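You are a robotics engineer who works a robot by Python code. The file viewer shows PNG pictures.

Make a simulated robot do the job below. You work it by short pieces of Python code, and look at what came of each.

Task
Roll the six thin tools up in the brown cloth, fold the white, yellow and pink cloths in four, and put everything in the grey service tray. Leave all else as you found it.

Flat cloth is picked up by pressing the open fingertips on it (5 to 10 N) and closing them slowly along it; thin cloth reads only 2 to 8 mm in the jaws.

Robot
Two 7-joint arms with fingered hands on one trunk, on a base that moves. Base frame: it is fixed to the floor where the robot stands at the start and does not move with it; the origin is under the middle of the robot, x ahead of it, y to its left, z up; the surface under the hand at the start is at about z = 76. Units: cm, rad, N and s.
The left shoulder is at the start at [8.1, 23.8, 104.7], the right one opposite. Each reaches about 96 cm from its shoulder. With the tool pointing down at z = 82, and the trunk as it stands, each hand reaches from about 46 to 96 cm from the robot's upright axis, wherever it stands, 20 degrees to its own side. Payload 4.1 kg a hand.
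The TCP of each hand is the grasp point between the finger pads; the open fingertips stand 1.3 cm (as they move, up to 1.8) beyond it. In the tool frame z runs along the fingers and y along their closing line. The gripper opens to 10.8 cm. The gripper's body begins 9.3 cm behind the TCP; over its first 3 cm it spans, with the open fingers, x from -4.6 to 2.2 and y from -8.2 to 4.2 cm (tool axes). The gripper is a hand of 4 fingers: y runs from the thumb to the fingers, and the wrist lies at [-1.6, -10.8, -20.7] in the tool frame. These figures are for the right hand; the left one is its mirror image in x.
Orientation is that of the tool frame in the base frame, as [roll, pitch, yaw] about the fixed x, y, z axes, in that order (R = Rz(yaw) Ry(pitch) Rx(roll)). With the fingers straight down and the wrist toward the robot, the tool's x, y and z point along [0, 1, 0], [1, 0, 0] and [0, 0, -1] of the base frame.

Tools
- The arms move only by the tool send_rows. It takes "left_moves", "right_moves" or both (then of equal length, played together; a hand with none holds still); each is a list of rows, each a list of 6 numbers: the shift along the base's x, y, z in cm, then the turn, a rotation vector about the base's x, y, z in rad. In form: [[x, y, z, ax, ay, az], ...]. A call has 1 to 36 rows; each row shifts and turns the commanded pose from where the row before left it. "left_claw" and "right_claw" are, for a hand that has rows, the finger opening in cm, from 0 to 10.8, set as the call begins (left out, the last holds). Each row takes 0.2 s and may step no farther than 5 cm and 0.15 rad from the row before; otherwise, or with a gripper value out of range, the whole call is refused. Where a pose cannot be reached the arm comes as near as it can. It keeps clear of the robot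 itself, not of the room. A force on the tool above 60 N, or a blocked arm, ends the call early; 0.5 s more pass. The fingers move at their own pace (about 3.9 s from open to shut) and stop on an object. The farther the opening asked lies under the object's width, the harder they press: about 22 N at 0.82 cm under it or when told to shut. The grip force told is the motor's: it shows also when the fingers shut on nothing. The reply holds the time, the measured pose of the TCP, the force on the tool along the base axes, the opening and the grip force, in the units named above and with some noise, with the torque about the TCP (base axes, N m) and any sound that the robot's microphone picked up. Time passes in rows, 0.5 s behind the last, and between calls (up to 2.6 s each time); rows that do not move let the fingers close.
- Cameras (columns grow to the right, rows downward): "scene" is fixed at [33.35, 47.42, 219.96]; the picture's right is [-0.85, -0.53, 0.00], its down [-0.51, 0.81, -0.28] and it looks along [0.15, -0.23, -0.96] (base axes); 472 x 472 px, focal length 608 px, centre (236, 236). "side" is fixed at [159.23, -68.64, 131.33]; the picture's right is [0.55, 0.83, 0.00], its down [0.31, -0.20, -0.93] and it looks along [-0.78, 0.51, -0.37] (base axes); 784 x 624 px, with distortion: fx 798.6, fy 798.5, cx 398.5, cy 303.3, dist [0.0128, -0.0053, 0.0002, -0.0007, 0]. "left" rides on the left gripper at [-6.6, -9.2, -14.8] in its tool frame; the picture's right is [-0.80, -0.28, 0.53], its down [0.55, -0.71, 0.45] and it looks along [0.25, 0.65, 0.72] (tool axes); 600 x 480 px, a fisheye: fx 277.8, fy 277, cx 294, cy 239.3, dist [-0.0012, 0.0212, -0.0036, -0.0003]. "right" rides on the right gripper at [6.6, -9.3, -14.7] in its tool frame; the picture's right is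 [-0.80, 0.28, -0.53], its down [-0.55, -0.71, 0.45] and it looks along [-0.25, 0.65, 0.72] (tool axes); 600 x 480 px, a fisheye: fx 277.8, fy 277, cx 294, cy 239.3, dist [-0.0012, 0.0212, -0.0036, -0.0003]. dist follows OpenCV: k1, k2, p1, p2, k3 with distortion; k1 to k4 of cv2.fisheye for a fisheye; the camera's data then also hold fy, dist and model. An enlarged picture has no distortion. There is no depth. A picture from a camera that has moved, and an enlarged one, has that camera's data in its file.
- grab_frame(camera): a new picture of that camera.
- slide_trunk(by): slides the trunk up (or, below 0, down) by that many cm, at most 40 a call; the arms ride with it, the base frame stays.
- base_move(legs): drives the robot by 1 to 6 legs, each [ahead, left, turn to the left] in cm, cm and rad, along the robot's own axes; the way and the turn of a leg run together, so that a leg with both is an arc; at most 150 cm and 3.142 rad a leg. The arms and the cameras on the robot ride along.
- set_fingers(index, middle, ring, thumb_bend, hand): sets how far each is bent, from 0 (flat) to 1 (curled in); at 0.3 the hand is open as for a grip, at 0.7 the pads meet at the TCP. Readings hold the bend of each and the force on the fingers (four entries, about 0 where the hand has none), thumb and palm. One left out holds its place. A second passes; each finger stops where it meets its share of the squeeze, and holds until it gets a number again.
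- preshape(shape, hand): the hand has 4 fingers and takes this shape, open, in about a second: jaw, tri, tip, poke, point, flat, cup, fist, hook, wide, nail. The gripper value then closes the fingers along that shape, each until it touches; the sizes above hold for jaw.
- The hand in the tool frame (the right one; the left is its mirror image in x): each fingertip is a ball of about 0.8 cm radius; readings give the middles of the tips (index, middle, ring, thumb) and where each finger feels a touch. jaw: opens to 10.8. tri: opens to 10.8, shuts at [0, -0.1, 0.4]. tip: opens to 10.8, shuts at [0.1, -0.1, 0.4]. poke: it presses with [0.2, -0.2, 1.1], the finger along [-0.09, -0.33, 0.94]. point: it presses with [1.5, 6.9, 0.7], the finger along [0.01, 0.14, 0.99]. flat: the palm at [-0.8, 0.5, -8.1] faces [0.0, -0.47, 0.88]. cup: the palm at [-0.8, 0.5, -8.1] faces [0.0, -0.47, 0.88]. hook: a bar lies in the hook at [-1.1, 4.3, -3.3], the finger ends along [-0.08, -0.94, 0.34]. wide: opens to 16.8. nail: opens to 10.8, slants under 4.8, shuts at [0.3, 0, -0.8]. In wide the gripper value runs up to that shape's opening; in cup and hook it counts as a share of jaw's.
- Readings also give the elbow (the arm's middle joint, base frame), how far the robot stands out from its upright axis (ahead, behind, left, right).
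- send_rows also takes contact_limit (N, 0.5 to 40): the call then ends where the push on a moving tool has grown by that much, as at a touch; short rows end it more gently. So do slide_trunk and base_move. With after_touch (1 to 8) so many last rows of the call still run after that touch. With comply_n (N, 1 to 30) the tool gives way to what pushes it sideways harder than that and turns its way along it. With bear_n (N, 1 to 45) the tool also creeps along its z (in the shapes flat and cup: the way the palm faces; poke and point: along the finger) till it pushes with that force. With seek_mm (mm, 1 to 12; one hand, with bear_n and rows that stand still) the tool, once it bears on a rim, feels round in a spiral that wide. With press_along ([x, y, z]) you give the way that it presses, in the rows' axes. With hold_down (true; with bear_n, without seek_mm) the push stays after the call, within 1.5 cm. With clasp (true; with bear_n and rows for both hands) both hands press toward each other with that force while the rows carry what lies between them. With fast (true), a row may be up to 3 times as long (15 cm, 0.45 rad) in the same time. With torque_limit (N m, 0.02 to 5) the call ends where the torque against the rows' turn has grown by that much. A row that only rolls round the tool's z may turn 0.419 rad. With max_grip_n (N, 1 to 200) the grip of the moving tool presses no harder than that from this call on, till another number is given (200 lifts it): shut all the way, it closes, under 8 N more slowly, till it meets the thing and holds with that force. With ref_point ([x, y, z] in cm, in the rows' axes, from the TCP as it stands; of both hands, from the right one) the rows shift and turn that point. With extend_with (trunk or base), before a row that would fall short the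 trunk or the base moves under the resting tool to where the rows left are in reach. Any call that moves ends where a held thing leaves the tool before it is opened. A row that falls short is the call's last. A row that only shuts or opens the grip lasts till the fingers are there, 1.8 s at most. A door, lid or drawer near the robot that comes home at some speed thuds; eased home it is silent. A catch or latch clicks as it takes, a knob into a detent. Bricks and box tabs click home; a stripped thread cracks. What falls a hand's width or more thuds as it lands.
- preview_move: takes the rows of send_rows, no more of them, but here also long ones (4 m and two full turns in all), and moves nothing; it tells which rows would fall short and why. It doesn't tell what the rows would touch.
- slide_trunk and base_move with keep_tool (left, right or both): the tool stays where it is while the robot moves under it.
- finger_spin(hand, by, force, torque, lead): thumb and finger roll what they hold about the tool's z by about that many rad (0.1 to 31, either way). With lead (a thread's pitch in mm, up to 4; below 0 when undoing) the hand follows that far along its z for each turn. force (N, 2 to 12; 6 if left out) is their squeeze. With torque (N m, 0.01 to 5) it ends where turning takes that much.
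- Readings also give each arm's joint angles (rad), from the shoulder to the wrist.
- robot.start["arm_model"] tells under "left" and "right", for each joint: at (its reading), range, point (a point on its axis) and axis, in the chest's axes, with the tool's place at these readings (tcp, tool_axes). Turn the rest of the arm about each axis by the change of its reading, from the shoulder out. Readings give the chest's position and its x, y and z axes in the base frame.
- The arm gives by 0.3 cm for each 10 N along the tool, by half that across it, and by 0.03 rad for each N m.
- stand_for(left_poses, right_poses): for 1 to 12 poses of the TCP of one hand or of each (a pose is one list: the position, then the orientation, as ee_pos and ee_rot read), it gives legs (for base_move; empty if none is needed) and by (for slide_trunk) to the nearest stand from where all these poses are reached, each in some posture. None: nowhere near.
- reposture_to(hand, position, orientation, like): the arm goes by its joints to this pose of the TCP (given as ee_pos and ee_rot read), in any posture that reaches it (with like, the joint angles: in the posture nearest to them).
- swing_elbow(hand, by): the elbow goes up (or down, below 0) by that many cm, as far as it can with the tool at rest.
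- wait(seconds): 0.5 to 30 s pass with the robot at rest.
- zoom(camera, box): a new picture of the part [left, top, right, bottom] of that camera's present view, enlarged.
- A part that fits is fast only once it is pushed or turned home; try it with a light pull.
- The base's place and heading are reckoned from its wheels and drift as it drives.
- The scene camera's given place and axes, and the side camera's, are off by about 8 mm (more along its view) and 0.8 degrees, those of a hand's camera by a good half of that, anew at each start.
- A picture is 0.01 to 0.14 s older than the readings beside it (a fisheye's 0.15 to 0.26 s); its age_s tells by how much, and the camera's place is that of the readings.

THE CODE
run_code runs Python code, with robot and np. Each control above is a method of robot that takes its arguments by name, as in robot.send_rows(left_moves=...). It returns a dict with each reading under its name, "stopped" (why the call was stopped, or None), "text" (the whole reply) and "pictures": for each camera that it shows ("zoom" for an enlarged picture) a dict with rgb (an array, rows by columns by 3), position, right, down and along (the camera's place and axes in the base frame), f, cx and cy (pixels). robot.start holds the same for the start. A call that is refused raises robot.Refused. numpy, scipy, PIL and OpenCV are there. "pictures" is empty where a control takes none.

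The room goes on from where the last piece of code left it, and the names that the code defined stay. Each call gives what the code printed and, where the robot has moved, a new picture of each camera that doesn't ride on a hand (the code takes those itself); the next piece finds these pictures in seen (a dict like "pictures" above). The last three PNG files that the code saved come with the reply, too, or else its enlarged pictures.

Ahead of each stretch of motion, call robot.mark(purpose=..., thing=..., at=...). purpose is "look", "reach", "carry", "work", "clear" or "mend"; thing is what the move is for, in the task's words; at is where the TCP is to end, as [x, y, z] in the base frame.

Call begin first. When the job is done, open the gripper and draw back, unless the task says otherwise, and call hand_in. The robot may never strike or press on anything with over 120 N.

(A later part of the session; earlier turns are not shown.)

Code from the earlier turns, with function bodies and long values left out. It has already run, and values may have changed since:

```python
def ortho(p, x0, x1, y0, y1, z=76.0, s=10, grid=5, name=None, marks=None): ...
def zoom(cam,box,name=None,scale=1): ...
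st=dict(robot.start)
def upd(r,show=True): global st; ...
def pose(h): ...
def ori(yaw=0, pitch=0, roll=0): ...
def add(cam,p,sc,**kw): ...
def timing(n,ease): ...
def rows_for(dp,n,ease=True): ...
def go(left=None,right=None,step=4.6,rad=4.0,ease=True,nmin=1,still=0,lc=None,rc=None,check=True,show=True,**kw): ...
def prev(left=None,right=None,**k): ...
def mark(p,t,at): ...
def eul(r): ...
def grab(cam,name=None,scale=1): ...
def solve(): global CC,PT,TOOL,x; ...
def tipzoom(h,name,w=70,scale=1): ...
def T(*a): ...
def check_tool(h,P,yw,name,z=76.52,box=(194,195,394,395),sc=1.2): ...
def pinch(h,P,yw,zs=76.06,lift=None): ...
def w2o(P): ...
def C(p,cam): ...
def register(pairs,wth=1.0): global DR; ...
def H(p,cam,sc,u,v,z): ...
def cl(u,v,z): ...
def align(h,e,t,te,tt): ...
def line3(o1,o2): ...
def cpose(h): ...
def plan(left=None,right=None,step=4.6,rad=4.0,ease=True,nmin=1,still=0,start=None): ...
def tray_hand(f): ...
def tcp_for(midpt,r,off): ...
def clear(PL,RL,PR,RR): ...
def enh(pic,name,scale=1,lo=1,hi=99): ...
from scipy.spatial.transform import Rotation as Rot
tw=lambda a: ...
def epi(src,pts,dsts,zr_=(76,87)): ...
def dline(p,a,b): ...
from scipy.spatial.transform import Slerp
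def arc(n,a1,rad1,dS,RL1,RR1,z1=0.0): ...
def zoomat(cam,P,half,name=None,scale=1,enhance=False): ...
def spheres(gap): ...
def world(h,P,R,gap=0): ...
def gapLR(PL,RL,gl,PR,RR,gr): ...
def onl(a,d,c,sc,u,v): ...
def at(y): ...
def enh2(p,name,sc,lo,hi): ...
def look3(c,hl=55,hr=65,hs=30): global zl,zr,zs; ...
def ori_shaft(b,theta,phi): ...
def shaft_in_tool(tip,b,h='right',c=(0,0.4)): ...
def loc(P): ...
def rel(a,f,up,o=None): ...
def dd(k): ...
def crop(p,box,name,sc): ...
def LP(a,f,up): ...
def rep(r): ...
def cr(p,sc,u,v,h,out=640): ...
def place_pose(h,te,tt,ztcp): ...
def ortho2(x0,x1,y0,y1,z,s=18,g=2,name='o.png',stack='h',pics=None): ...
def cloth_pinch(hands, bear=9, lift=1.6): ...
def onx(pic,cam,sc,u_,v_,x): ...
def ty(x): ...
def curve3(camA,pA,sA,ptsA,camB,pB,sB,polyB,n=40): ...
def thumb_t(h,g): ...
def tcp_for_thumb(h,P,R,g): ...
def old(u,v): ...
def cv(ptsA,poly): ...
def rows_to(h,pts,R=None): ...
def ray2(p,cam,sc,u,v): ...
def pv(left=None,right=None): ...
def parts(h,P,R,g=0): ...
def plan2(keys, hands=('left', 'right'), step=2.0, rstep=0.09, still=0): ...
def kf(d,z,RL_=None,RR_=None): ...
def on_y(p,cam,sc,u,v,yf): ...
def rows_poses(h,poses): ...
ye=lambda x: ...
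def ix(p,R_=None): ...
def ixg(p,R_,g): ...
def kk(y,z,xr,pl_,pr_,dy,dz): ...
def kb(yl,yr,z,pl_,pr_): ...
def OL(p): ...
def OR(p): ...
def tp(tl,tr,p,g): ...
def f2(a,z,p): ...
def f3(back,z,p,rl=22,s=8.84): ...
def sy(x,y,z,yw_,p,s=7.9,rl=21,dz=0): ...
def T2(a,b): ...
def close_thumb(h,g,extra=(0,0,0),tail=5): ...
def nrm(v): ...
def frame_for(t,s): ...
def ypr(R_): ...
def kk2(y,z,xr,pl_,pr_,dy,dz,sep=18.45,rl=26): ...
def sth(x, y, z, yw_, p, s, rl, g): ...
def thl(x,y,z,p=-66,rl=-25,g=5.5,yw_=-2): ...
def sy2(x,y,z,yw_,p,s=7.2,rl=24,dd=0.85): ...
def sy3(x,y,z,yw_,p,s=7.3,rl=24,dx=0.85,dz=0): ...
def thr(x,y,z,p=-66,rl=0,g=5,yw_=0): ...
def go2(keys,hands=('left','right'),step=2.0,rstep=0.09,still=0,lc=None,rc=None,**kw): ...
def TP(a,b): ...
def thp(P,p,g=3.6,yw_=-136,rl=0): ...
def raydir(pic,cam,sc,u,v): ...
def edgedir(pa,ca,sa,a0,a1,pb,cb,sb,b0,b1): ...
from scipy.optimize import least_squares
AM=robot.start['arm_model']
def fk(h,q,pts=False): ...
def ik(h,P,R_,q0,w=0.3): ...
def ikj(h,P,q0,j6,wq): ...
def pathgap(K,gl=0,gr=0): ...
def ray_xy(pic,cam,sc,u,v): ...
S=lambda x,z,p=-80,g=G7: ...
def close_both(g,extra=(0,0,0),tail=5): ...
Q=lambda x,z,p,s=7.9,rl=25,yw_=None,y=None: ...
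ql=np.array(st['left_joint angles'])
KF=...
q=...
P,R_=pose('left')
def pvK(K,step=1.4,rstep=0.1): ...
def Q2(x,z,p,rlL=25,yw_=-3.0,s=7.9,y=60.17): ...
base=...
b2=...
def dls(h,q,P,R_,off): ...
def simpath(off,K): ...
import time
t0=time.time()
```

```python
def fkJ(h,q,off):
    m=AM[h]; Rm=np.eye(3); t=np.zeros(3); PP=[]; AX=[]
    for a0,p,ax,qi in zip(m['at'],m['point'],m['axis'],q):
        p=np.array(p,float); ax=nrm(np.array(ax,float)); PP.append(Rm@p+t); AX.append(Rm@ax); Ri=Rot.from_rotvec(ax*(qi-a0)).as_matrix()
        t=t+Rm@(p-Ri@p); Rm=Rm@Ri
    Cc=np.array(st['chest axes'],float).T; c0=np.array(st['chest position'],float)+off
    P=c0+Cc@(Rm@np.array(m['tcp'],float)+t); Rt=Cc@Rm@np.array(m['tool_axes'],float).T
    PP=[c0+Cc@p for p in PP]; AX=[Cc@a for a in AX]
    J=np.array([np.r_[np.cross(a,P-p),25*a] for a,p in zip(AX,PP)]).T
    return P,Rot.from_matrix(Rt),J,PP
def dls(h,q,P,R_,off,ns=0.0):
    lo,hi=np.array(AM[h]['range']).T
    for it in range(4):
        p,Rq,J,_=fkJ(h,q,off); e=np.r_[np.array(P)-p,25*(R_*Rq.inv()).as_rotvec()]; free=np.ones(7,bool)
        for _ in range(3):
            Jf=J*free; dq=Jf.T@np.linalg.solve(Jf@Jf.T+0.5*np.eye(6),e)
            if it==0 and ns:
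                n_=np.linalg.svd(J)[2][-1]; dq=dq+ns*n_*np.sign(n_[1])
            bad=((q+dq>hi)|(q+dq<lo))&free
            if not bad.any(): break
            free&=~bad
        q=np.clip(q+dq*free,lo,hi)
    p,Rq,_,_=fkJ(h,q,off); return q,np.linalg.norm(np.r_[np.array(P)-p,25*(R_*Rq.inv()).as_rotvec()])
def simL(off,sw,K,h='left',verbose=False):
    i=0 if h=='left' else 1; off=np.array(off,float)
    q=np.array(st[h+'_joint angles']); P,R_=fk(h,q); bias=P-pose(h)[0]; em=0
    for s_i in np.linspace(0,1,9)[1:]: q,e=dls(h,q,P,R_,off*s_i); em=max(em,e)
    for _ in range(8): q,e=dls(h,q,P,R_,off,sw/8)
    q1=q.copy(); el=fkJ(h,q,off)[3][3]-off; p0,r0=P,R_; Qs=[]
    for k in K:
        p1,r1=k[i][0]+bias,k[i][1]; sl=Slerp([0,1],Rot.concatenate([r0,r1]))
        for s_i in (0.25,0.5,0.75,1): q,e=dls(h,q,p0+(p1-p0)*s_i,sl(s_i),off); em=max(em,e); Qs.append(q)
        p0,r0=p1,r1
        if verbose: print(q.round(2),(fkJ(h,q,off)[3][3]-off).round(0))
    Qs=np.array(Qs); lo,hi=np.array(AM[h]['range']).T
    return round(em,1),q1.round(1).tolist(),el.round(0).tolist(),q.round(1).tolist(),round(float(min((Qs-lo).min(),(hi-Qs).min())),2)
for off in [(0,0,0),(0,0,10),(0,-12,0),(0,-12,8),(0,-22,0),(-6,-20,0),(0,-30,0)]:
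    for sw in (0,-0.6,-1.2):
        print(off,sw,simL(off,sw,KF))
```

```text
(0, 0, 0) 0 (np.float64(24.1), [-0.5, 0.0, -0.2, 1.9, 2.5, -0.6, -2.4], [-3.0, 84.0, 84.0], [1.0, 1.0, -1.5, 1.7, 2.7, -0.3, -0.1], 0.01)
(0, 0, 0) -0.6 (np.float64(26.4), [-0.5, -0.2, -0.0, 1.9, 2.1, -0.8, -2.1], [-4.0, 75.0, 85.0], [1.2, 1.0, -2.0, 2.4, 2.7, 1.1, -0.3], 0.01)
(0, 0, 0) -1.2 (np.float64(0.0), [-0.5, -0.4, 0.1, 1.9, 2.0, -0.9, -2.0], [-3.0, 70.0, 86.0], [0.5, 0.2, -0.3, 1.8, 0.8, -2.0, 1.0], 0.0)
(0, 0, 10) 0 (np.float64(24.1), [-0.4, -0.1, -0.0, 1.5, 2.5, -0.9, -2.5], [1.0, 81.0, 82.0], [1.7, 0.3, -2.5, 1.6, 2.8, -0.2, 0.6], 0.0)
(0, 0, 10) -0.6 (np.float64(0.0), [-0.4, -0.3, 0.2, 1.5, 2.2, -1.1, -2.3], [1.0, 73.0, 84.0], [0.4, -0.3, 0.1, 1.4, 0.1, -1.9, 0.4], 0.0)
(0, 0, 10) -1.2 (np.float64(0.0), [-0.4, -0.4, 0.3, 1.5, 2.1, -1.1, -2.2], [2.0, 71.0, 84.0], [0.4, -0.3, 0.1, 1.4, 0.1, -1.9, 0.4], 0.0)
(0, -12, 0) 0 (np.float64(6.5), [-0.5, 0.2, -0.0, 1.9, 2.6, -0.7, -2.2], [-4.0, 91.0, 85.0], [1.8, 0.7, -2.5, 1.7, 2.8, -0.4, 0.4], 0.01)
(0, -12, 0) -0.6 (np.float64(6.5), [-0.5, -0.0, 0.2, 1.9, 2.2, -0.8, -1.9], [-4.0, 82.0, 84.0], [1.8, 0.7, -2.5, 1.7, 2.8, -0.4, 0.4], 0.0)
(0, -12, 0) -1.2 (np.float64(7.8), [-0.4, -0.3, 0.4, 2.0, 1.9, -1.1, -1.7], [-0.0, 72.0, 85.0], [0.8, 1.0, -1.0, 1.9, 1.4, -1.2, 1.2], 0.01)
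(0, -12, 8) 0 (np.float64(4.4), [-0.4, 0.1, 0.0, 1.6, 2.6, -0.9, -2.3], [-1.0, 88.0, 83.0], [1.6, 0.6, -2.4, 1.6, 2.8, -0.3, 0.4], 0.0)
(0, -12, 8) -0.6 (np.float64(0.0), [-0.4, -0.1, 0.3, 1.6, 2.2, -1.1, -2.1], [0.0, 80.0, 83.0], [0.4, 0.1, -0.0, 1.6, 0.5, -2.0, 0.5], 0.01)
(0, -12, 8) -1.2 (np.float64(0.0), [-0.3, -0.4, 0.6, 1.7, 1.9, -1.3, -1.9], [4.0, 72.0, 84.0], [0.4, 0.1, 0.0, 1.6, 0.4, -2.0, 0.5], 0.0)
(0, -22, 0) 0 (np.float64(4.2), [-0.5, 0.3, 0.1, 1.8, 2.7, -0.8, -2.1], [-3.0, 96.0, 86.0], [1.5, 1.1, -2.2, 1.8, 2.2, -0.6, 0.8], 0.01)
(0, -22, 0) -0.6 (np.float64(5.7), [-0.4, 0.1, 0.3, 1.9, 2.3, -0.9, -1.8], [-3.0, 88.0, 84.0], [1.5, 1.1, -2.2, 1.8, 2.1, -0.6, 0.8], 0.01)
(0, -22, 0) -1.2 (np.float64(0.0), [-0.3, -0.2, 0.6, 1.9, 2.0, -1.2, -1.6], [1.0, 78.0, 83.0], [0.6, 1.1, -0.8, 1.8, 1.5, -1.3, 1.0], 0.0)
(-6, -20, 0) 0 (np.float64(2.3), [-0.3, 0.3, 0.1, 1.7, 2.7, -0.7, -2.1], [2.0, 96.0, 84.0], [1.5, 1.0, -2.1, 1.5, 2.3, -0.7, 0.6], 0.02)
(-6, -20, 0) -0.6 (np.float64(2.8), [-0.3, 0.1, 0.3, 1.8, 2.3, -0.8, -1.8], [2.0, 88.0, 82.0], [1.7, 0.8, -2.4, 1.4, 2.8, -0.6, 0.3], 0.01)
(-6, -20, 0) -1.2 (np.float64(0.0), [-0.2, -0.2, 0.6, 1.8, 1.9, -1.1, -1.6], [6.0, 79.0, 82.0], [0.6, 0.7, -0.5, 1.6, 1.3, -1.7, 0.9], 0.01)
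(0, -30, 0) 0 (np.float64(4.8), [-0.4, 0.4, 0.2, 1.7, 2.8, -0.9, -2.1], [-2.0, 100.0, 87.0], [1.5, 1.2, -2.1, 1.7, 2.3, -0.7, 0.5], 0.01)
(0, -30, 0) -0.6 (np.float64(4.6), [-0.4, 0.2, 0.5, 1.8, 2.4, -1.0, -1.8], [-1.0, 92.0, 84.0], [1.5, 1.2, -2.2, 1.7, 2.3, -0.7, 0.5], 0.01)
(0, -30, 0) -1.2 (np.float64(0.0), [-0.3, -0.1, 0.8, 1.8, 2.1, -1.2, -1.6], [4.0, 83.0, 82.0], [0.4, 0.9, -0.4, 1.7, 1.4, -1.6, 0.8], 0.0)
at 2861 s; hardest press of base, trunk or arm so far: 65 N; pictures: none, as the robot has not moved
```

```python
t0=time.time()
V={'a':[Q2(*b) for b in base],'tw':[Q2(*b,rl) for b,rl in zip(base,[38,38,34,30,27,25,25,25])],'b2':[Q2(*b) for b in b2]}
for off in [(0,0,12),(0,-8,12),(0,-14,12),(-6,-8,10),(-6,-14,10),(-12,-8,4),(-12,-14,4),(-12,-20,0),(-16,-12,0),(0,-20,10),(-5,-20,8)]:
    print(off,{k:(lambda a:(float(a[0]),a[3][2],a[3][4],a[4]))(simL(off,0,v)) for k,v in V.items()},'R',(lambda a:(float(a[0]),a[1][3],a[4]))(simL(off,0,V['a'],'right')))
print(time.time()-t0)
```

```text
(0, 0, 12) {'a': (27.8, -1.2, 2.9, 0.0), 'tw': (13.9, -2.4, 2.8, 0.01), 'b2': (14.8, -2.4, 2.8, 0.0)} R (0.0, 1.0, 0.3)
(0, -8, 12) {'a': (3.4, -2.4, 2.8, 0.0), 'tw': (5.2, -2.4, 2.8, 0.0), 'b2': (6.6, -2.4, 2.8, 0.01)} R (0.0, 0.9, 0.37)
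(0, -14, 12) {'a': (1.0, -2.4, 2.8, 0.0), 'tw': (1.2, -2.4, 2.8, 0.0), 'b2': (1.3, -2.4, 2.8, 0.0)} R (0.0, 0.8, 0.33)
(-6, -8, 10) {'a': (2.4, -2.3, 2.7, 0.0), 'tw': (1.0, -2.3, 2.7, 0.0), 'b2': (1.7, -2.3, 2.8, 0.0)} R (0.0, 0.9, 0.35)
(-6, -14, 10) {'a': (0.9, -2.3, 2.8, 0.0), 'tw': (0.7, -2.3, 2.8, 0.0), 'b2': (0.4, -2.3, 2.8, 0.0)} R (0.0, 0.8, 0.32)
(-12, -8, 4) {'a': (2.5, -2.3, 2.8, 0.0), 'tw': (1.2, -2.3, 2.8, 0.0), 'b2': (1.7, -2.3, 2.8, 0.01)} R (0.0, 1.1, 0.44)
(-12, -14, 4) {'a': (0.7, -2.3, 2.8, 0.0), 'tw': (0.6, -2.3, 2.8, 0.0), 'b2': (1.7, -2.3, 2.8, 0.01)} R (0.0, 1.0, 0.3)
(-12, -20, 0) {'a': (1.4, -2.3, 2.8, 0.0), 'tw': (0.8, -2.3, 2.8, 0.0), 'b2': (0.3, -2.3, 2.8, 0.0)} R (0.0, 1.0, 0.09)
(-16, -12, 0) {'a': (1.1, -2.2, 2.8, 0.0), 'tw': (0.4, -2.2, 2.8, 0.0), 'b2': (1.8, -2.2, 2.8, 0.01)} R (0.0, 1.1, 0.35)
(0, -20, 10) {'a': (0.5, -2.4, 2.8, 0.0), 'tw': (0.8, -2.4, 2.8, 0.0), 'b2': (0.0, -2.4, 2.8, 0.0)} R (0.0, 0.7, 0.08)
(-5, -20, 8) {'a': (0.0, -2.4, 2.8, 0.0), 'tw': (0.3, -2.4, 2.8, 0.0), 'b2': (0.0, -2.4, 2.8, 0.0)} R (0.0, 0.7, 0.09)
4.497028350830078
at 2861 s; hardest press of base, trunk or arm so far: 65 N; pictures: none, as the robot has not moved
```

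```python
mark('work','pink cloth',pose('left')[0])
r=upd(robot.slide_trunk(by=10,keep_tool='both')); print(st['left_joint angles'],st['right_joint angles'])
V['tw2']=[Q2(*b,rl) for b,rl in zip(base,[45,45,38,32,28,25,25,25])]
V['b2tw']=[Q2(*b,rl) for b,rl in zip(b2,[36,45,45,40,30,25,25,25])]
for k,v in V.items(): print(k,pvK(v))
```

```text
t=2863.0 stopped=None
 L p=[48.42, 64.1, 77.37] r=[1.855, 0.128, 1.099] F=[4.8, 3.1, 1.6] gap=0.0 g=21.7 elb=[1.0, 81.5, 92.2]
 R p=[47.98, 56.23, 77.5] r=[1.848, -0.12, 1.927] F=[1.3, -1.9, -1.8] gap=0.0 g=21.4 elb=[19.21, 23.2, 94.2]
[-0.361, -0.063, -0.063, 1.482, 2.559, -0.89, -2.508] [0.241, 0.426, -1.395, 1.155, -1.944, -1.356, 2.695]
a 28 left hand would fall short: row 15, 16, 17, 18, 19, 20, 21, 22, 23, 24, 25, 26, 27 (row 15: joint 5 at its end (1 is at the shoulder); short by 1.1 cm and 0.087 rad; another posture of the arm reaches the last pose; with extend_wi
tw 29 left hand would fall short: row 16, 17, 18, 19, 20, 21, 22, 23, 24, 25, 26, 27, 28 (row 16: joint 5 at its end (1 is at the shoulder); short by 1.0 cm and 0.087 rad; another posture of the arm reaches the last pose; with extend_wi
b2 30 left hand would fall short: row 17, 18, 19, 20, 21, 22, 23, 24, 25, 26, 27, 28, 29, 30 (row 17: joint 5 at its end (1 is at the shoulder); short by 0.7 cm and 0.087 rad; another posture of the arm reaches the last pose; with exten
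tw2 30 left hand would fall short: row 17, 18, 19, 20, 21, 22, 23, 24, 25, 26, 27, 28, 29 (row 17: joint 5 at its end (1 is at the shoulder); short by 0.9 cm and 0.07 rad; another posture of the arm reaches the last pose; with extend_wit
b2tw 31 left hand would fall short: row 19, 20, 21, 22, 23, 24, 25, 26, 27, 28, 29, 30 (row 19: joint 5 at its end (1 is at the shoulder); short by 0.7 cm and 0.087 rad; another posture of the arm reaches the last pose; with extend_with t
at 2863 s; hardest press of base, trunk or arm so far: 65 N; pictures: scene, side
```

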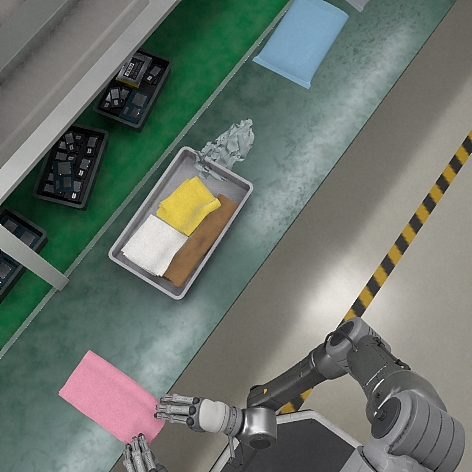

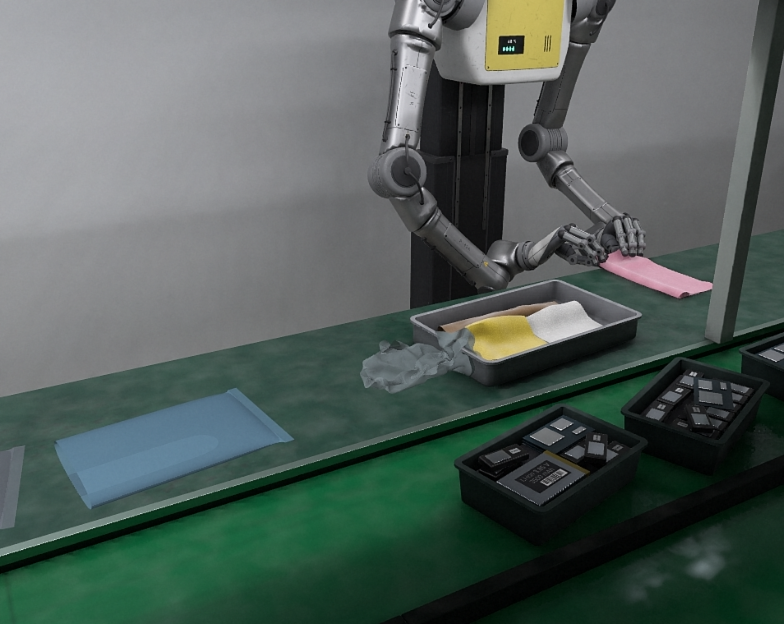

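```python
for sw in (0.6,0.3,0,-0.2,-0.4,-0.6):
    print(sw,{k:(lambda a:(float(a[0]),a[3][2],a[3][4]))(simL((0,0,0),sw,v)) for k,v in V.items()})
    q=np.array(st['left_joint angles']); P,R_=fk('left',q)
    for _ in range(8): q,e=dls('left',q,P,R_,np.zeros(3),sw/8)
    print('   ',q.round(2),fk('left',q,True)[2][3].round(1))
print([ (k,st[k]) for k in st if 'stands' in k or 'out' in k][:4])
```

```text
0.6 {'a': (23.3, -1.4, 1.1), 'tw': (25.6, -1.9, 2.9), 'b2': (24.9, -1.9, 2.9), 'tw2': (10.2, -2.4, 2.8), 'b2tw': (21.9, -1.9, 1.5)}
    [-0.31  0.07 -0.22  1.43  2.85 -0.85 -2.7 ] [ 2.3 86.2 91.8]
0.3 {'a': (23.3, -1.4, 1.1), 'tw': (32.0, -2.3, 1.9), 'b2': (25.5, -1.5, 2.9), 'tw2': (10.3, -2.4, 2.8), 'b2tw': (21.9, -2.0, 1.5)}
    [-0.33  0.04 -0.18  1.44  2.77 -0.86 -2.65] [ 1.8 85.  91.9]
0 {'a': (69.6, -1.4, -0.1), 'tw': (16.3, -2.4, 2.8), 'b2': (58.4, -1.4, 2.7), 'tw2': (10.9, -2.4, 2.8), 'b2tw': (16.0, -2.4, 2.8)}
    [-0.36 -0.06 -0.06  1.48  2.56 -0.89 -2.51] [ 0.9 81.4 92.2]
-0.2 {'a': (23.3, -1.4, 1.2), 'tw': (25.6, -1.9, 2.9), 'b2': (25.5, -1.3, 2.8), 'tw2': (10.1, -2.4, 2.8), 'b2tw': (19.3, -1.9, 1.6)}
    [-0.38 -0.14  0.02  1.5   2.42 -0.93 -2.42] [ 0.6 78.8 92.5]
-0.4 {'a': (26.6, -2.0, 1.6), 'tw': (39.2, -1.4, 2.8), 'b2': (19.1, -1.8, 1.5), 'tw2': (10.4, -2.4, 2.8), 'b2tw': (13.5, -2.4, 2.8)}
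    [-0.38 -0.22  0.1   1.52  2.29 -0.98 -2.34] [ 0.7 76.1 93. ]
-0.6 {'a': (0.0, 0.1, 0.1), 'tw': (0.0, 0.1, 0.1), 'b2': (0.0, 0.1, 0.1), 'tw2': (0.0, 0.1, 0.1), 'b2tw': (0.0, 0.1, 0.1)}
    [-0.38 -0.3   0.19  1.54  2.17 -1.05 -2.27] [ 1.2 73.4 93.6]
[('stands out', [47.0, 29.0, 31.0, 44.0]), ("left joints allow a turn about the tool's z of", [1.396, -0.349]), ("right joints allow a turn about the tool's z of", [2.269, -1.745]), ('right hand out of reach, approached as far as the arm can', 'row 2 (row 2: joint 3 at its end (1 is at the shoulder); short by 0.5 cm and 0.0 rad)')]
at 2863 s; hardest press of base, trunk or arm so far: 65 N; pictures: none, as the robot has not moved
```

```python
V={k:V[k] for k in ('a','tw','b2')}
for off in [(0,-16,0),(-5,-16,0),(0,-22,0),(-5,-22,0),(-5,-22,-3),(-2,-27,-3),(0,-32,-5)]:
    print(off,{k:(lambda a:(float(a[0]),a[3][2],a[3][4],a[4]))(simL(off,0,v)) for k,v in V.items()},'R',(lambda a:(float(a[0]),a[1],a[3],a[4]))(simL(off,0,V['a'],'right')))
simL((-4,-21,0),0,V['a'],verbose=True)
```

```text
(0, -16, 0) {'a': (1.1, -2.4, 2.8, 0.0), 'tw': (1.4, -2.4, 2.8, 0.0), 'b2': (1.6, -2.4, 2.8, 0.0)} R (0.0, [0.3, 0.1, -1.4, 0.9, -2.0, -1.3, 2.6], [0.5, -0.2, -0.5, 1.3, 0.5, -1.6, 1.1], 0.22)
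(-5, -16, 0) {'a': (0.5, -2.4, 2.8, 0.0), 'tw': (0.0, -2.4, 2.8, 0.0), 'b2': (0.0, -2.4, 2.8, 0.0)} R (0.0, [0.3, 0.0, -1.4, 0.8, -1.9, -1.3, 2.7], [0.7, -0.2, -0.5, 1.1, 0.6, -1.5, 1.0], 0.25)
(0, -22, 0) {'a': (0.0, -2.4, 2.8, 0.0), 'tw': (0.0, -2.4, 2.8, 0.0), 'b2': (0.0, -2.4, 2.8, 0.0)} R (0.0, [0.3, -0.1, -1.4, 0.7, -2.0, -1.4, 2.6], [0.6, -0.4, -0.4, 1.1, 0.3, -1.6, 1.0], 0.01)
(-5, -22, 0) {'a': (0.0, -2.4, 2.8, 0.0), 'tw': (0.0, -2.4, 2.8, 0.0), 'b2': (0.0, -2.4, 2.8, 0.0)} R (0.0, [0.4, -0.2, -1.3, 0.5, -2.0, -1.3, 2.7], [0.8, -0.3, -0.3, 0.8, 0.4, -1.4, 1.0], 0.04)
(-5, -22, -3) {'a': (0.0, -2.4, 2.8, 0.0), 'tw': (0.4, -2.4, 2.8, 0.0), 'b2': (0.0, -2.4, 2.8, 0.0)} R (0.0, [0.4, -0.1, -1.3, 0.8, -1.9, -1.3, 2.6], [0.8, -0.4, -0.3, 0.9, 0.3, -1.5, 1.0], 0.0)
(-2, -27, -3) {'a': (0.8, -2.4, 2.9, 0.0), 'tw': (0.7, -2.4, 2.8, 0.0), 'b2': (0.0, -2.4, 2.8, 0.0)} R (0.0, [0.3, -0.2, -1.4, 0.6, -2.0, -1.3, 2.6], [0.8, -0.4, -0.4, 0.9, 0.4, -1.5, 1.1], 0.0)
(0, -32, -5) {'a': (7.3, -2.1, 2.3, 0.0), 'tw': (0.9, -2.2, 2.4, 0.0), 'b2': (0.6, -2.3, 2.5, 0.0)} R (0.0, [0.3, -0.3, -1.4, 0.5, -2.0, -1.3, 2.6], [0.9, -0.4, -0.6, 0.9, 0.5, -1.4, 1.3], 0.0)
[-0.39  0.43 -0.01  1.78  2.68 -0.49 -2.04] [ -0. 100.  96.]
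[-0.41  0.83 -0.2   2.12  2.83  0.06 -1.84] [  1. 112. 104.]
[-0.35  1.11 -0.37  2.29  2.84  0.35 -1.58] [  6. 118. 112.]
[-0.02  1.31 -0.73  2.3   2.86  0.52 -1.32] [ 15. 120. 117.]
[ 1.18  1.31 -2.01  2.24  2.85  0.66 -0.67] [ 35. 115. 130.]
[ 1.67  0.92 -2.55  1.98  2.82  0.29  0.02] [ 47. 101. 138.]
[ 1.6   0.81 -2.47  1.63  2.81 -0.24  0.19] [ 49.  98. 135.]
[ 1.47  0.74 -2.37  1.33  2.79 -0.54  0.23] [ 49.  97. 130.]
at 2863 s; hardest press of base, trunk or arm so far: 65 N; pictures: none, as the robot has not moved
```

```python
PL0,PR0=pose('left')[0].copy(),pose('right')[0].copy()
mark('work','pink cloth',PL0)
r=upd(robot.base_move(legs=[[-3.2,-19.2,0]],keep_tool='both')); print(st['left_joint angles'],st['right_joint angles']); print(r['text'][:500])
for k,v in V.items(): print(k,pvK(v))
zs=zoom('scene',[30,330,172,472]); ortho(C(zs,'scene'),38,72,42,76,76.4,26,2,'o.png')
```

```text
t=2868.2 stopped=None
 L p=[48.55, 64.48, 77.4] r=[1.854, 0.129, 1.102] F=[3.3, 1.8, 1.4] gap=0.0 g=21.7 elb=[0.8, 73.6, 92.5]
 R p=[48.14, 56.64, 77.49] r=[1.851, -0.12, 1.931] F=[-0.2, -1.2, -1.8] gap=0.0 g=22.2 elb=[19.0, 22.9, 93.5]
[-0.258, 0.211, 0.127, 1.377, 2.674, -0.986, -2.288] [0.34, -0.061, -1.363, 0.681, -1.948, -1.33, 2.681]
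t: 2868.2
left_ee_pos: [48.55, 64.48, 77.4]
left_ee_rot: [1.854, 0.129, 1.102]
left_wrist_force: [3.3, 1.8, 1.4]
left_torque: [0.07, 0.01, -0.69]
left_finger_gap: 0.0
left_grasp_force: 21.7
left_shape: jaw
left_bend: [0.7, 0.71, 0.72, 0.7]
left_finger forces: [0.0, 0.0, 0.0, 0.0, 0.0, 0.0]
left_fingertips: [[-0.94, 0.23, 0.37], [0.68, 0.31, 0.46], [2.76, 0.09, -0.04], [-0.05, -1.01, 0.35]]
left_joint angles: [-0.258, 0.211, 0.127, 1.377, 2.674, -0.986, -2.288]
left_elbow: [0.8, 73.6, 92.5]
right
a ok
tw ok
b2 ok
at 2868 s; hardest press of base, trunk or arm so far: 65 N; pictures: scene, side, o.png
```

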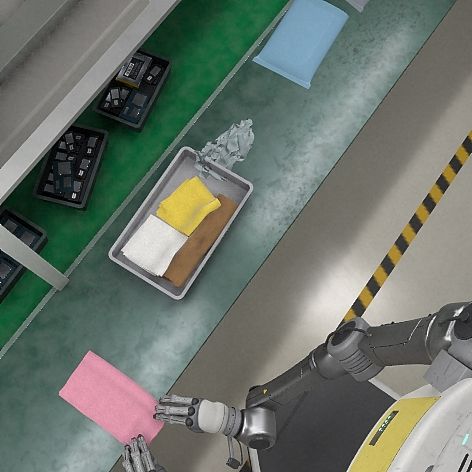

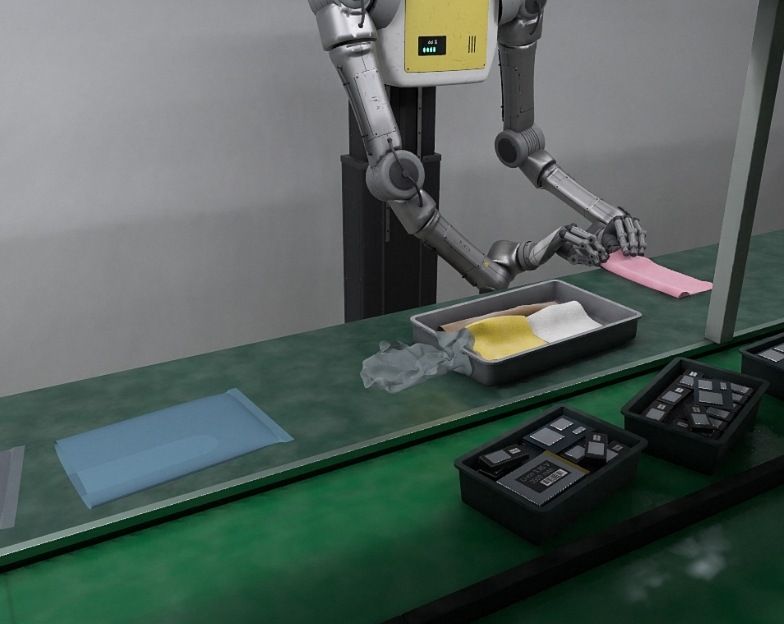

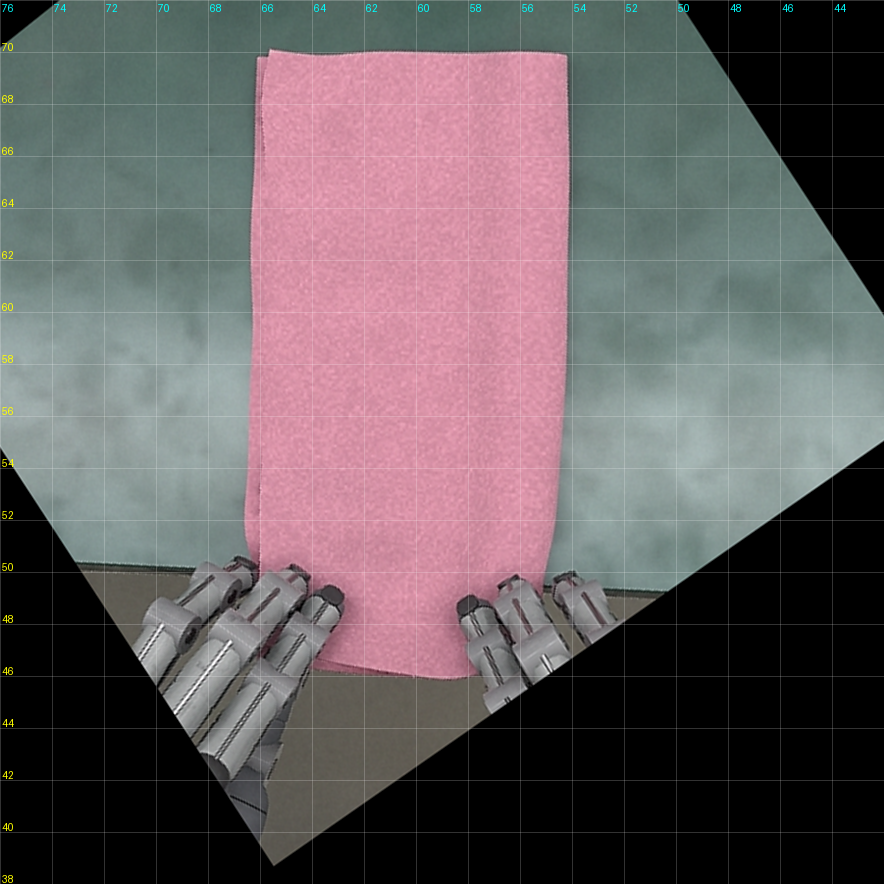

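```python
K=[Q2(47.3,81.5,-58,y=60.35),Q2(44.6,86.0,-41,y=60.25),Q2(41.4,86.9,-29,y=60.2)]
mark('work','pink cloth',K[-1][0][0])
r=go2(K,step=0.8,rstep=0.06,still=2); print(st['left_joint angles'])
zc=zoomat('side',[50,60,80],60,'zc.png',1.3); zb=zoomat('right',[50,60,77],130,'zb.png',1.3)
zs=zoom('scene',[30,330,172,472]); ortho(C(zs,'scene'),38,72,42,76,76.4,26,2,'o.png')
```

```text
t=2873.6 stopped=None
 L p=[41.59, 64.04, 86.92] r=[2.591, 0.38, 1.293] F=[1.4, 2.0, 0.9] gap=0.0 g=22.1 elb=[5.0, 99.4, 112.3]
 R p=[41.19, 56.14, 86.98] r=[2.592, -0.375, 1.743] F=[2.6, -0.4, -2.7] gap=0.0 g=22.2 elb=[6.4, 18.2, 91.0]
[-0.234, 1.147, -0.548, 2.342, 2.662, 0.485, -1.41]
at 2874 s; hardest press of base, trunk or arm so far: 65 N; pictures: scene, side, zc.png, zb.png, o.png
```

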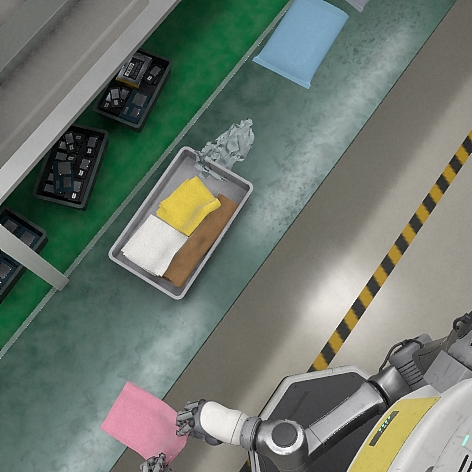

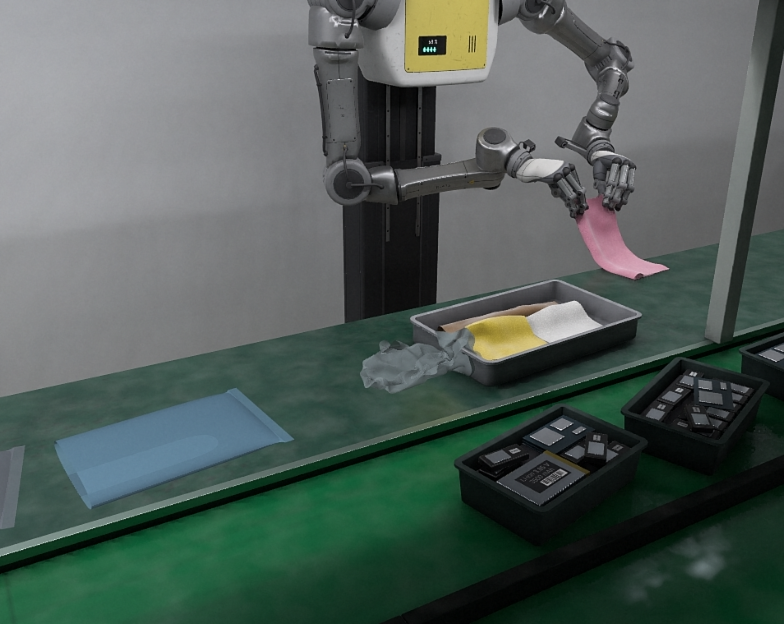

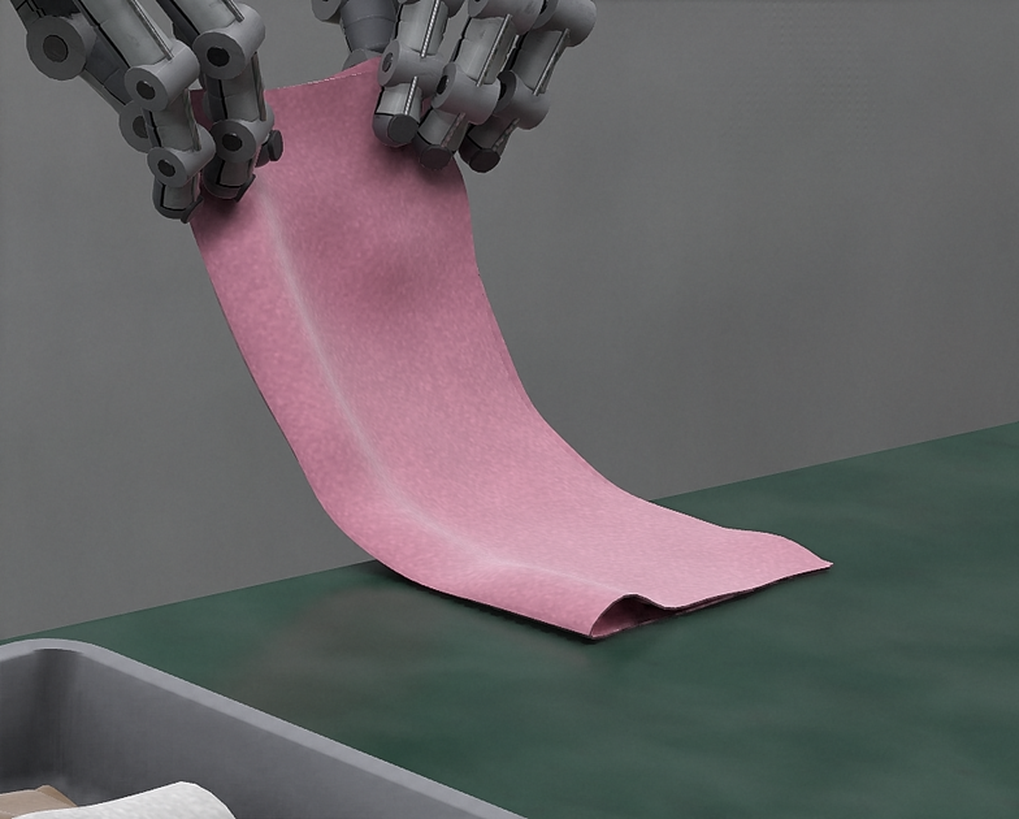

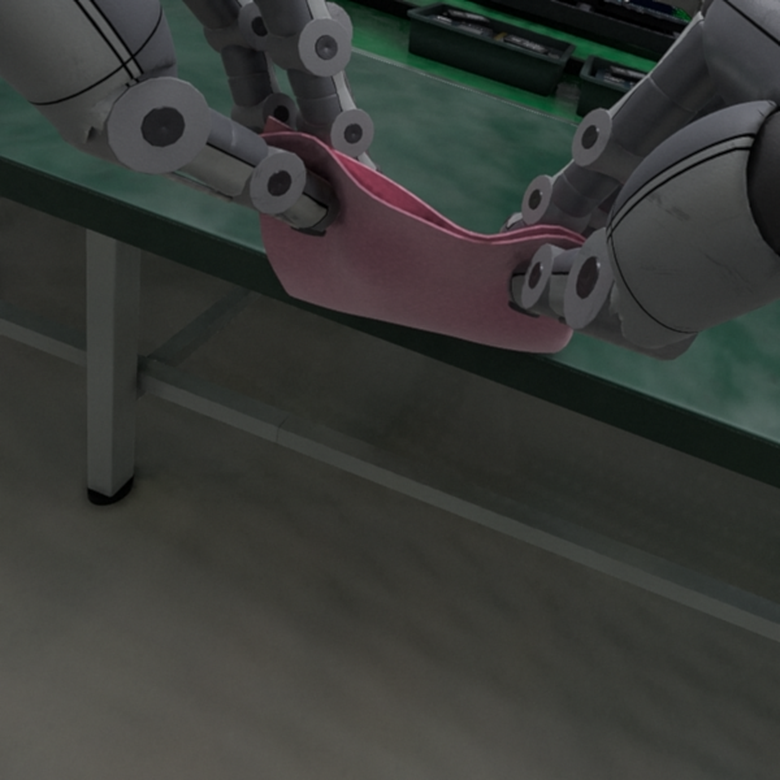

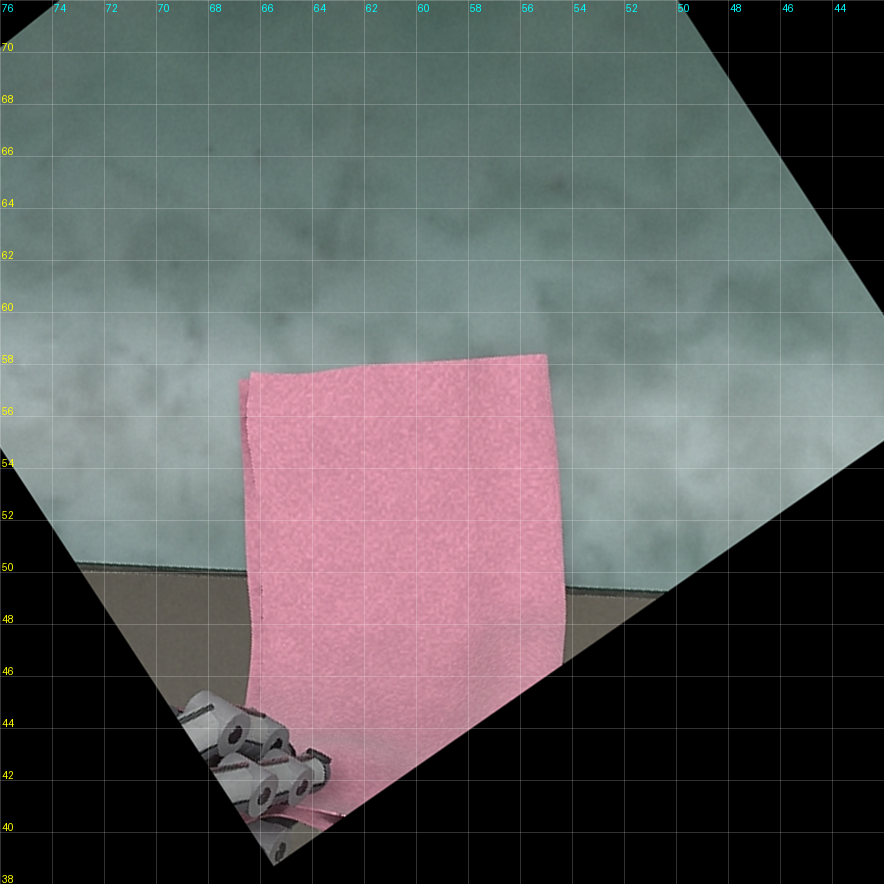

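```python
K=[Q2(42.4,85.7,-20,yw_=-2,y=60.2),Q2(45.3,84.8,-4,yw_=0,y=60.25),Q2(49.4,84,19,yw_=2,y=60.4),Q2(52.6,81.9,37,yw_=3.5,y=60.6),Q2(55.2,79.6,45,yw_=4,y=60.7)]
print(pathgap(K)); t=pvK(K,0.8,0.06); print(t)
if t=='ok':
    mark('work','pink cloth',K[-1][0][0])
    r=go2(K,step=0.8,rstep=0.06,still=2); print(st['left_joint angles'],st['right_joint angles'])
    zc=zoomat('side',[53,60,78],45,'zc.png',1.3); za=zoomat('left',[54,61,77],120,'za.png',1.3); zb=zoomat('right',[54,61,77],120,'zb.png',1.3)
```

```text
(array([4.4, 7.9]), array([4.4, 7.9]))
ok
t=2880.2 stopped=None
 L p=[54.94, 64.63, 79.58] r=[-2.311, 0.303, 1.955] F=[-1.2, -1.6, -0.5] gap=0.0 g=21.9 elb=[44.8, 80.4, 131.1]
 R p=[55.55, 56.75, 79.54] r=[-2.308, -0.302, 1.317] F=[2.8, -4.0, -0.2] gap=0.0 g=21.9 elb=[36.0, 23.6, 105.0]
[1.48, 0.805, -2.33, 1.536, 2.543, -0.37, 0.56] [0.859, -0.016, -0.944, 1.077, 0.969, -1.333, 1.185]
at 2880 s; hardest press of base, trunk or arm so far: 65 N; pictures: scene, side, zc.png, za.png, zb.png
```

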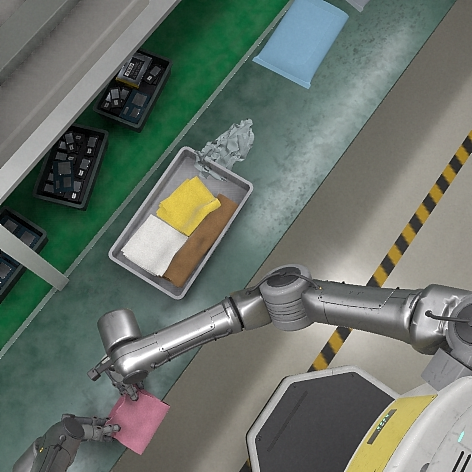

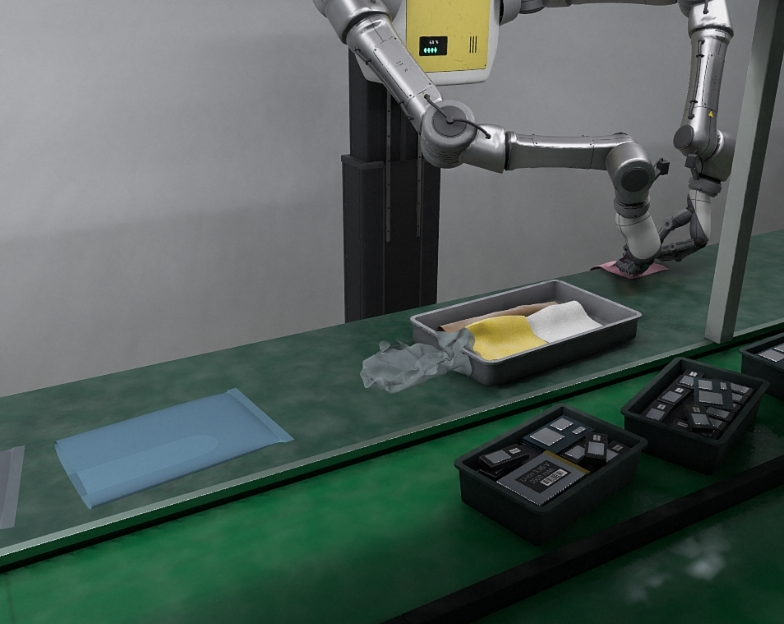

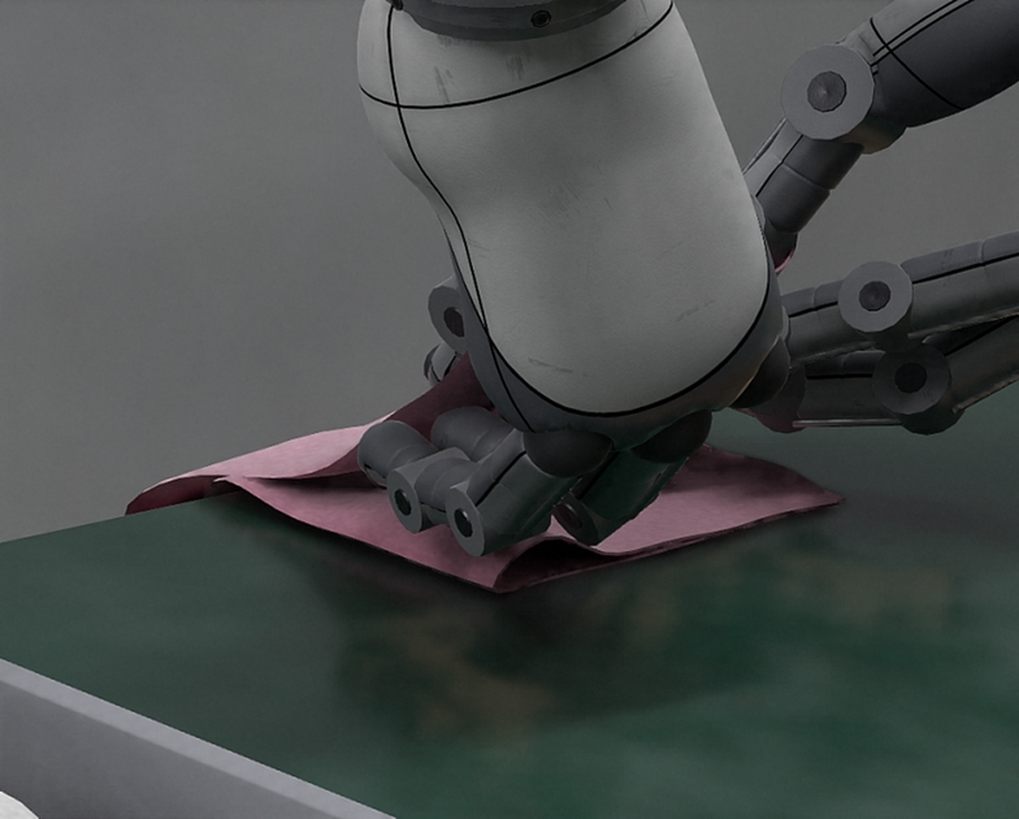

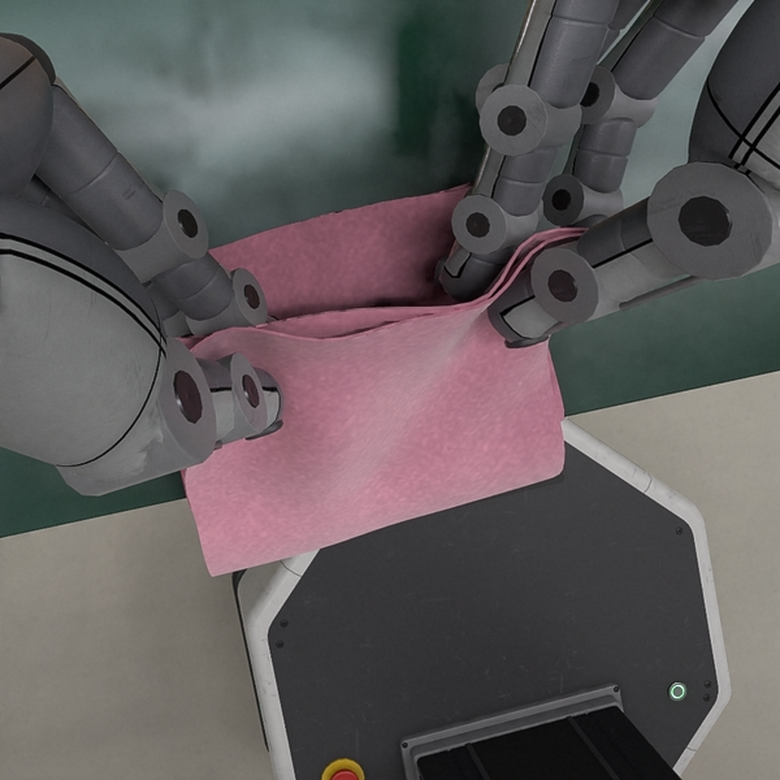

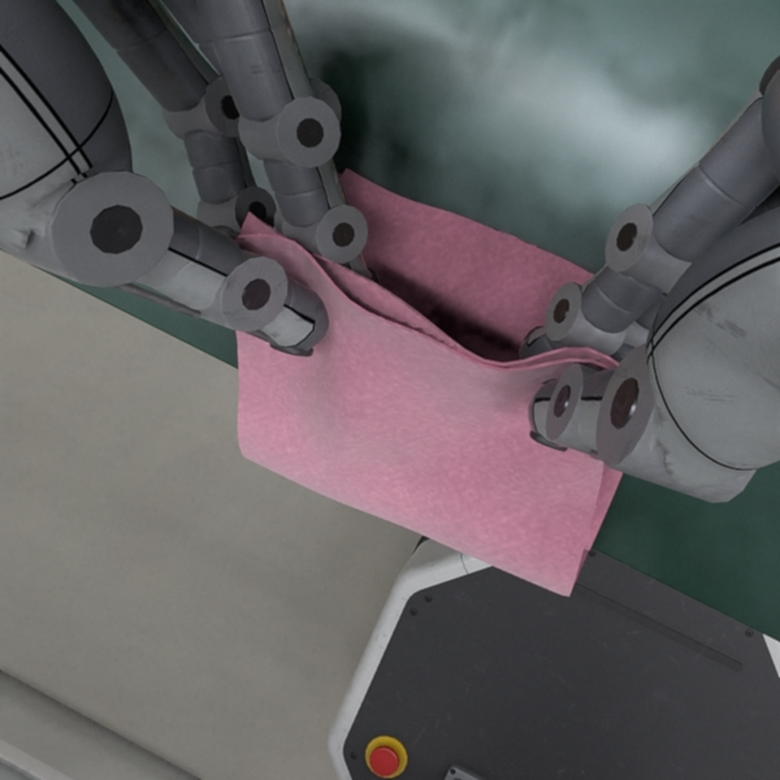

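```python
print('fold left',T(('left',za,1.3,212,575),('right',zb,1.3,241,452)),'fold right',T(('left',za,1.3,563,471),('right',zb,1.3,570,597)))
print('far left',H(zb,'right',1.3,345,170,76.4).round(1),'far right',H(za,'left',1.3,470,184,76.6).round(1))
print('held left corner',T(('left',za,1.3,185,340),('right',zb,1.3,247,213)),'held mid',T(('left',za,1.3,400,322),('right',zb,1.3,440,345)))
print('edge',[H(za,'left',1.3,u,v,76.06).round(1) for u,v in [(100,517),(650,398)]],[H(zb,'right',1.3,u,v,76.06).round(1) for u,v in [(200,350),(650,577)]])
```

```text
fold left (array([47.38, 66.57, 75.81]), array([0.1, 0.1])) fold right (array([47.57, 54.53, 75.92]), array([0.05, 0.05]))
far left [57.8 66.3 76.4] far right [57.6 55.9 76.6]
held left corner (array([56.53, 65.54, 82.2 ]), array([0.13, 0.13])) held mid (array([55.22, 60.34, 81.08]), array([0.01, 0.01]))
edge [array([50.2, 69.5, 76.1]), array([49.2, 51.1, 76.1])] [array([50.3, 69. , 76.1]), array([49.4, 52.5, 76.1])]
at 2880 s; hardest press of base, trunk or arm so far: 65 N; pictures: none, as the robot has not moved
```

```python
for h in ('left','right'):
    P,R_=pose(h); print([(P+R_.apply(t)).round(1).tolist() for t in st[h+'_fingertips']])
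def wd(s):
    return [[0.2,0,0.15,0,0,0],[0.2,0,0.2,0,0,0],[0.15,0,0.2,0,0,0],[0.1,0,0.1,0,0,0],[0.35,0.1*s,0,0,0,0],[0.6,0.25*s,0,0,0,0],[0.8,0.4*s,0.05,0,0,0],[0.9,0.5*s,0.1,0,0,0],[0.9,0.6*s,0.2,0,0,0],[0.7,0.6*s,0.4,0,0,0]]
t=robot.preview_move(left_moves=wd(1),right_moves=wd(-1))['text']; print(t[:200])
if 'fall short' not in t:
    mark('clear','pink cloth',pose('left')[0]+np.sum(wd(1),0)[:3])
    r=upd(robot.send_rows(left_moves=wd(1),right_moves=wd(-1),left_claw=2,right_claw=2))
    zc=zoomat('side',[53,60,78],45,'zc.png',1.3); za=zoomat('left',[54,61,77],120,'za.png',1.3); zb=zoomat('right',[54,61,77],120,'zb.png',1.3)
```

```text
[[55.2, 63.6, 79.3], [54.5, 65.0, 78.7], [54.0, 67.1, 78.7], [54.1, 64.3, 80.0]]
[[55.7, 57.9, 79.5], [55.2, 56.3, 78.8], [54.9, 54.2, 78.7], [54.5, 56.9, 80.1]]
every row is in reach
left fingertips at the last pose, as now bent (base frame): [[60.0, 66.1, 80.8], [59.4, 67.4, 80.2], [58.9, 69.5, 80.2], [59.0, 66.8, 81.4]]
right fingertips at the last pose, as
t=2883.1 stopped=None
 L p=[59.78, 67.12, 81.02] r=[-2.305, 0.303, 1.96] F=[-0.4, -2.1, -0.1] gap=2.09 g=0.1 elb=[43.0, 83.8, 128.3]
 R p=[60.5, 54.31, 80.89] r=[-2.308, -0.302, 1.317] F=[3.3, -4.0, -0.9] gap=1.94 g=0.2 elb=[38.8, 24.2, 108.8]
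at 2883 s; hardest press of base, trunk or arm so far: 65 N; pictures: scene, side, zc.png, za.png, zb.png
```

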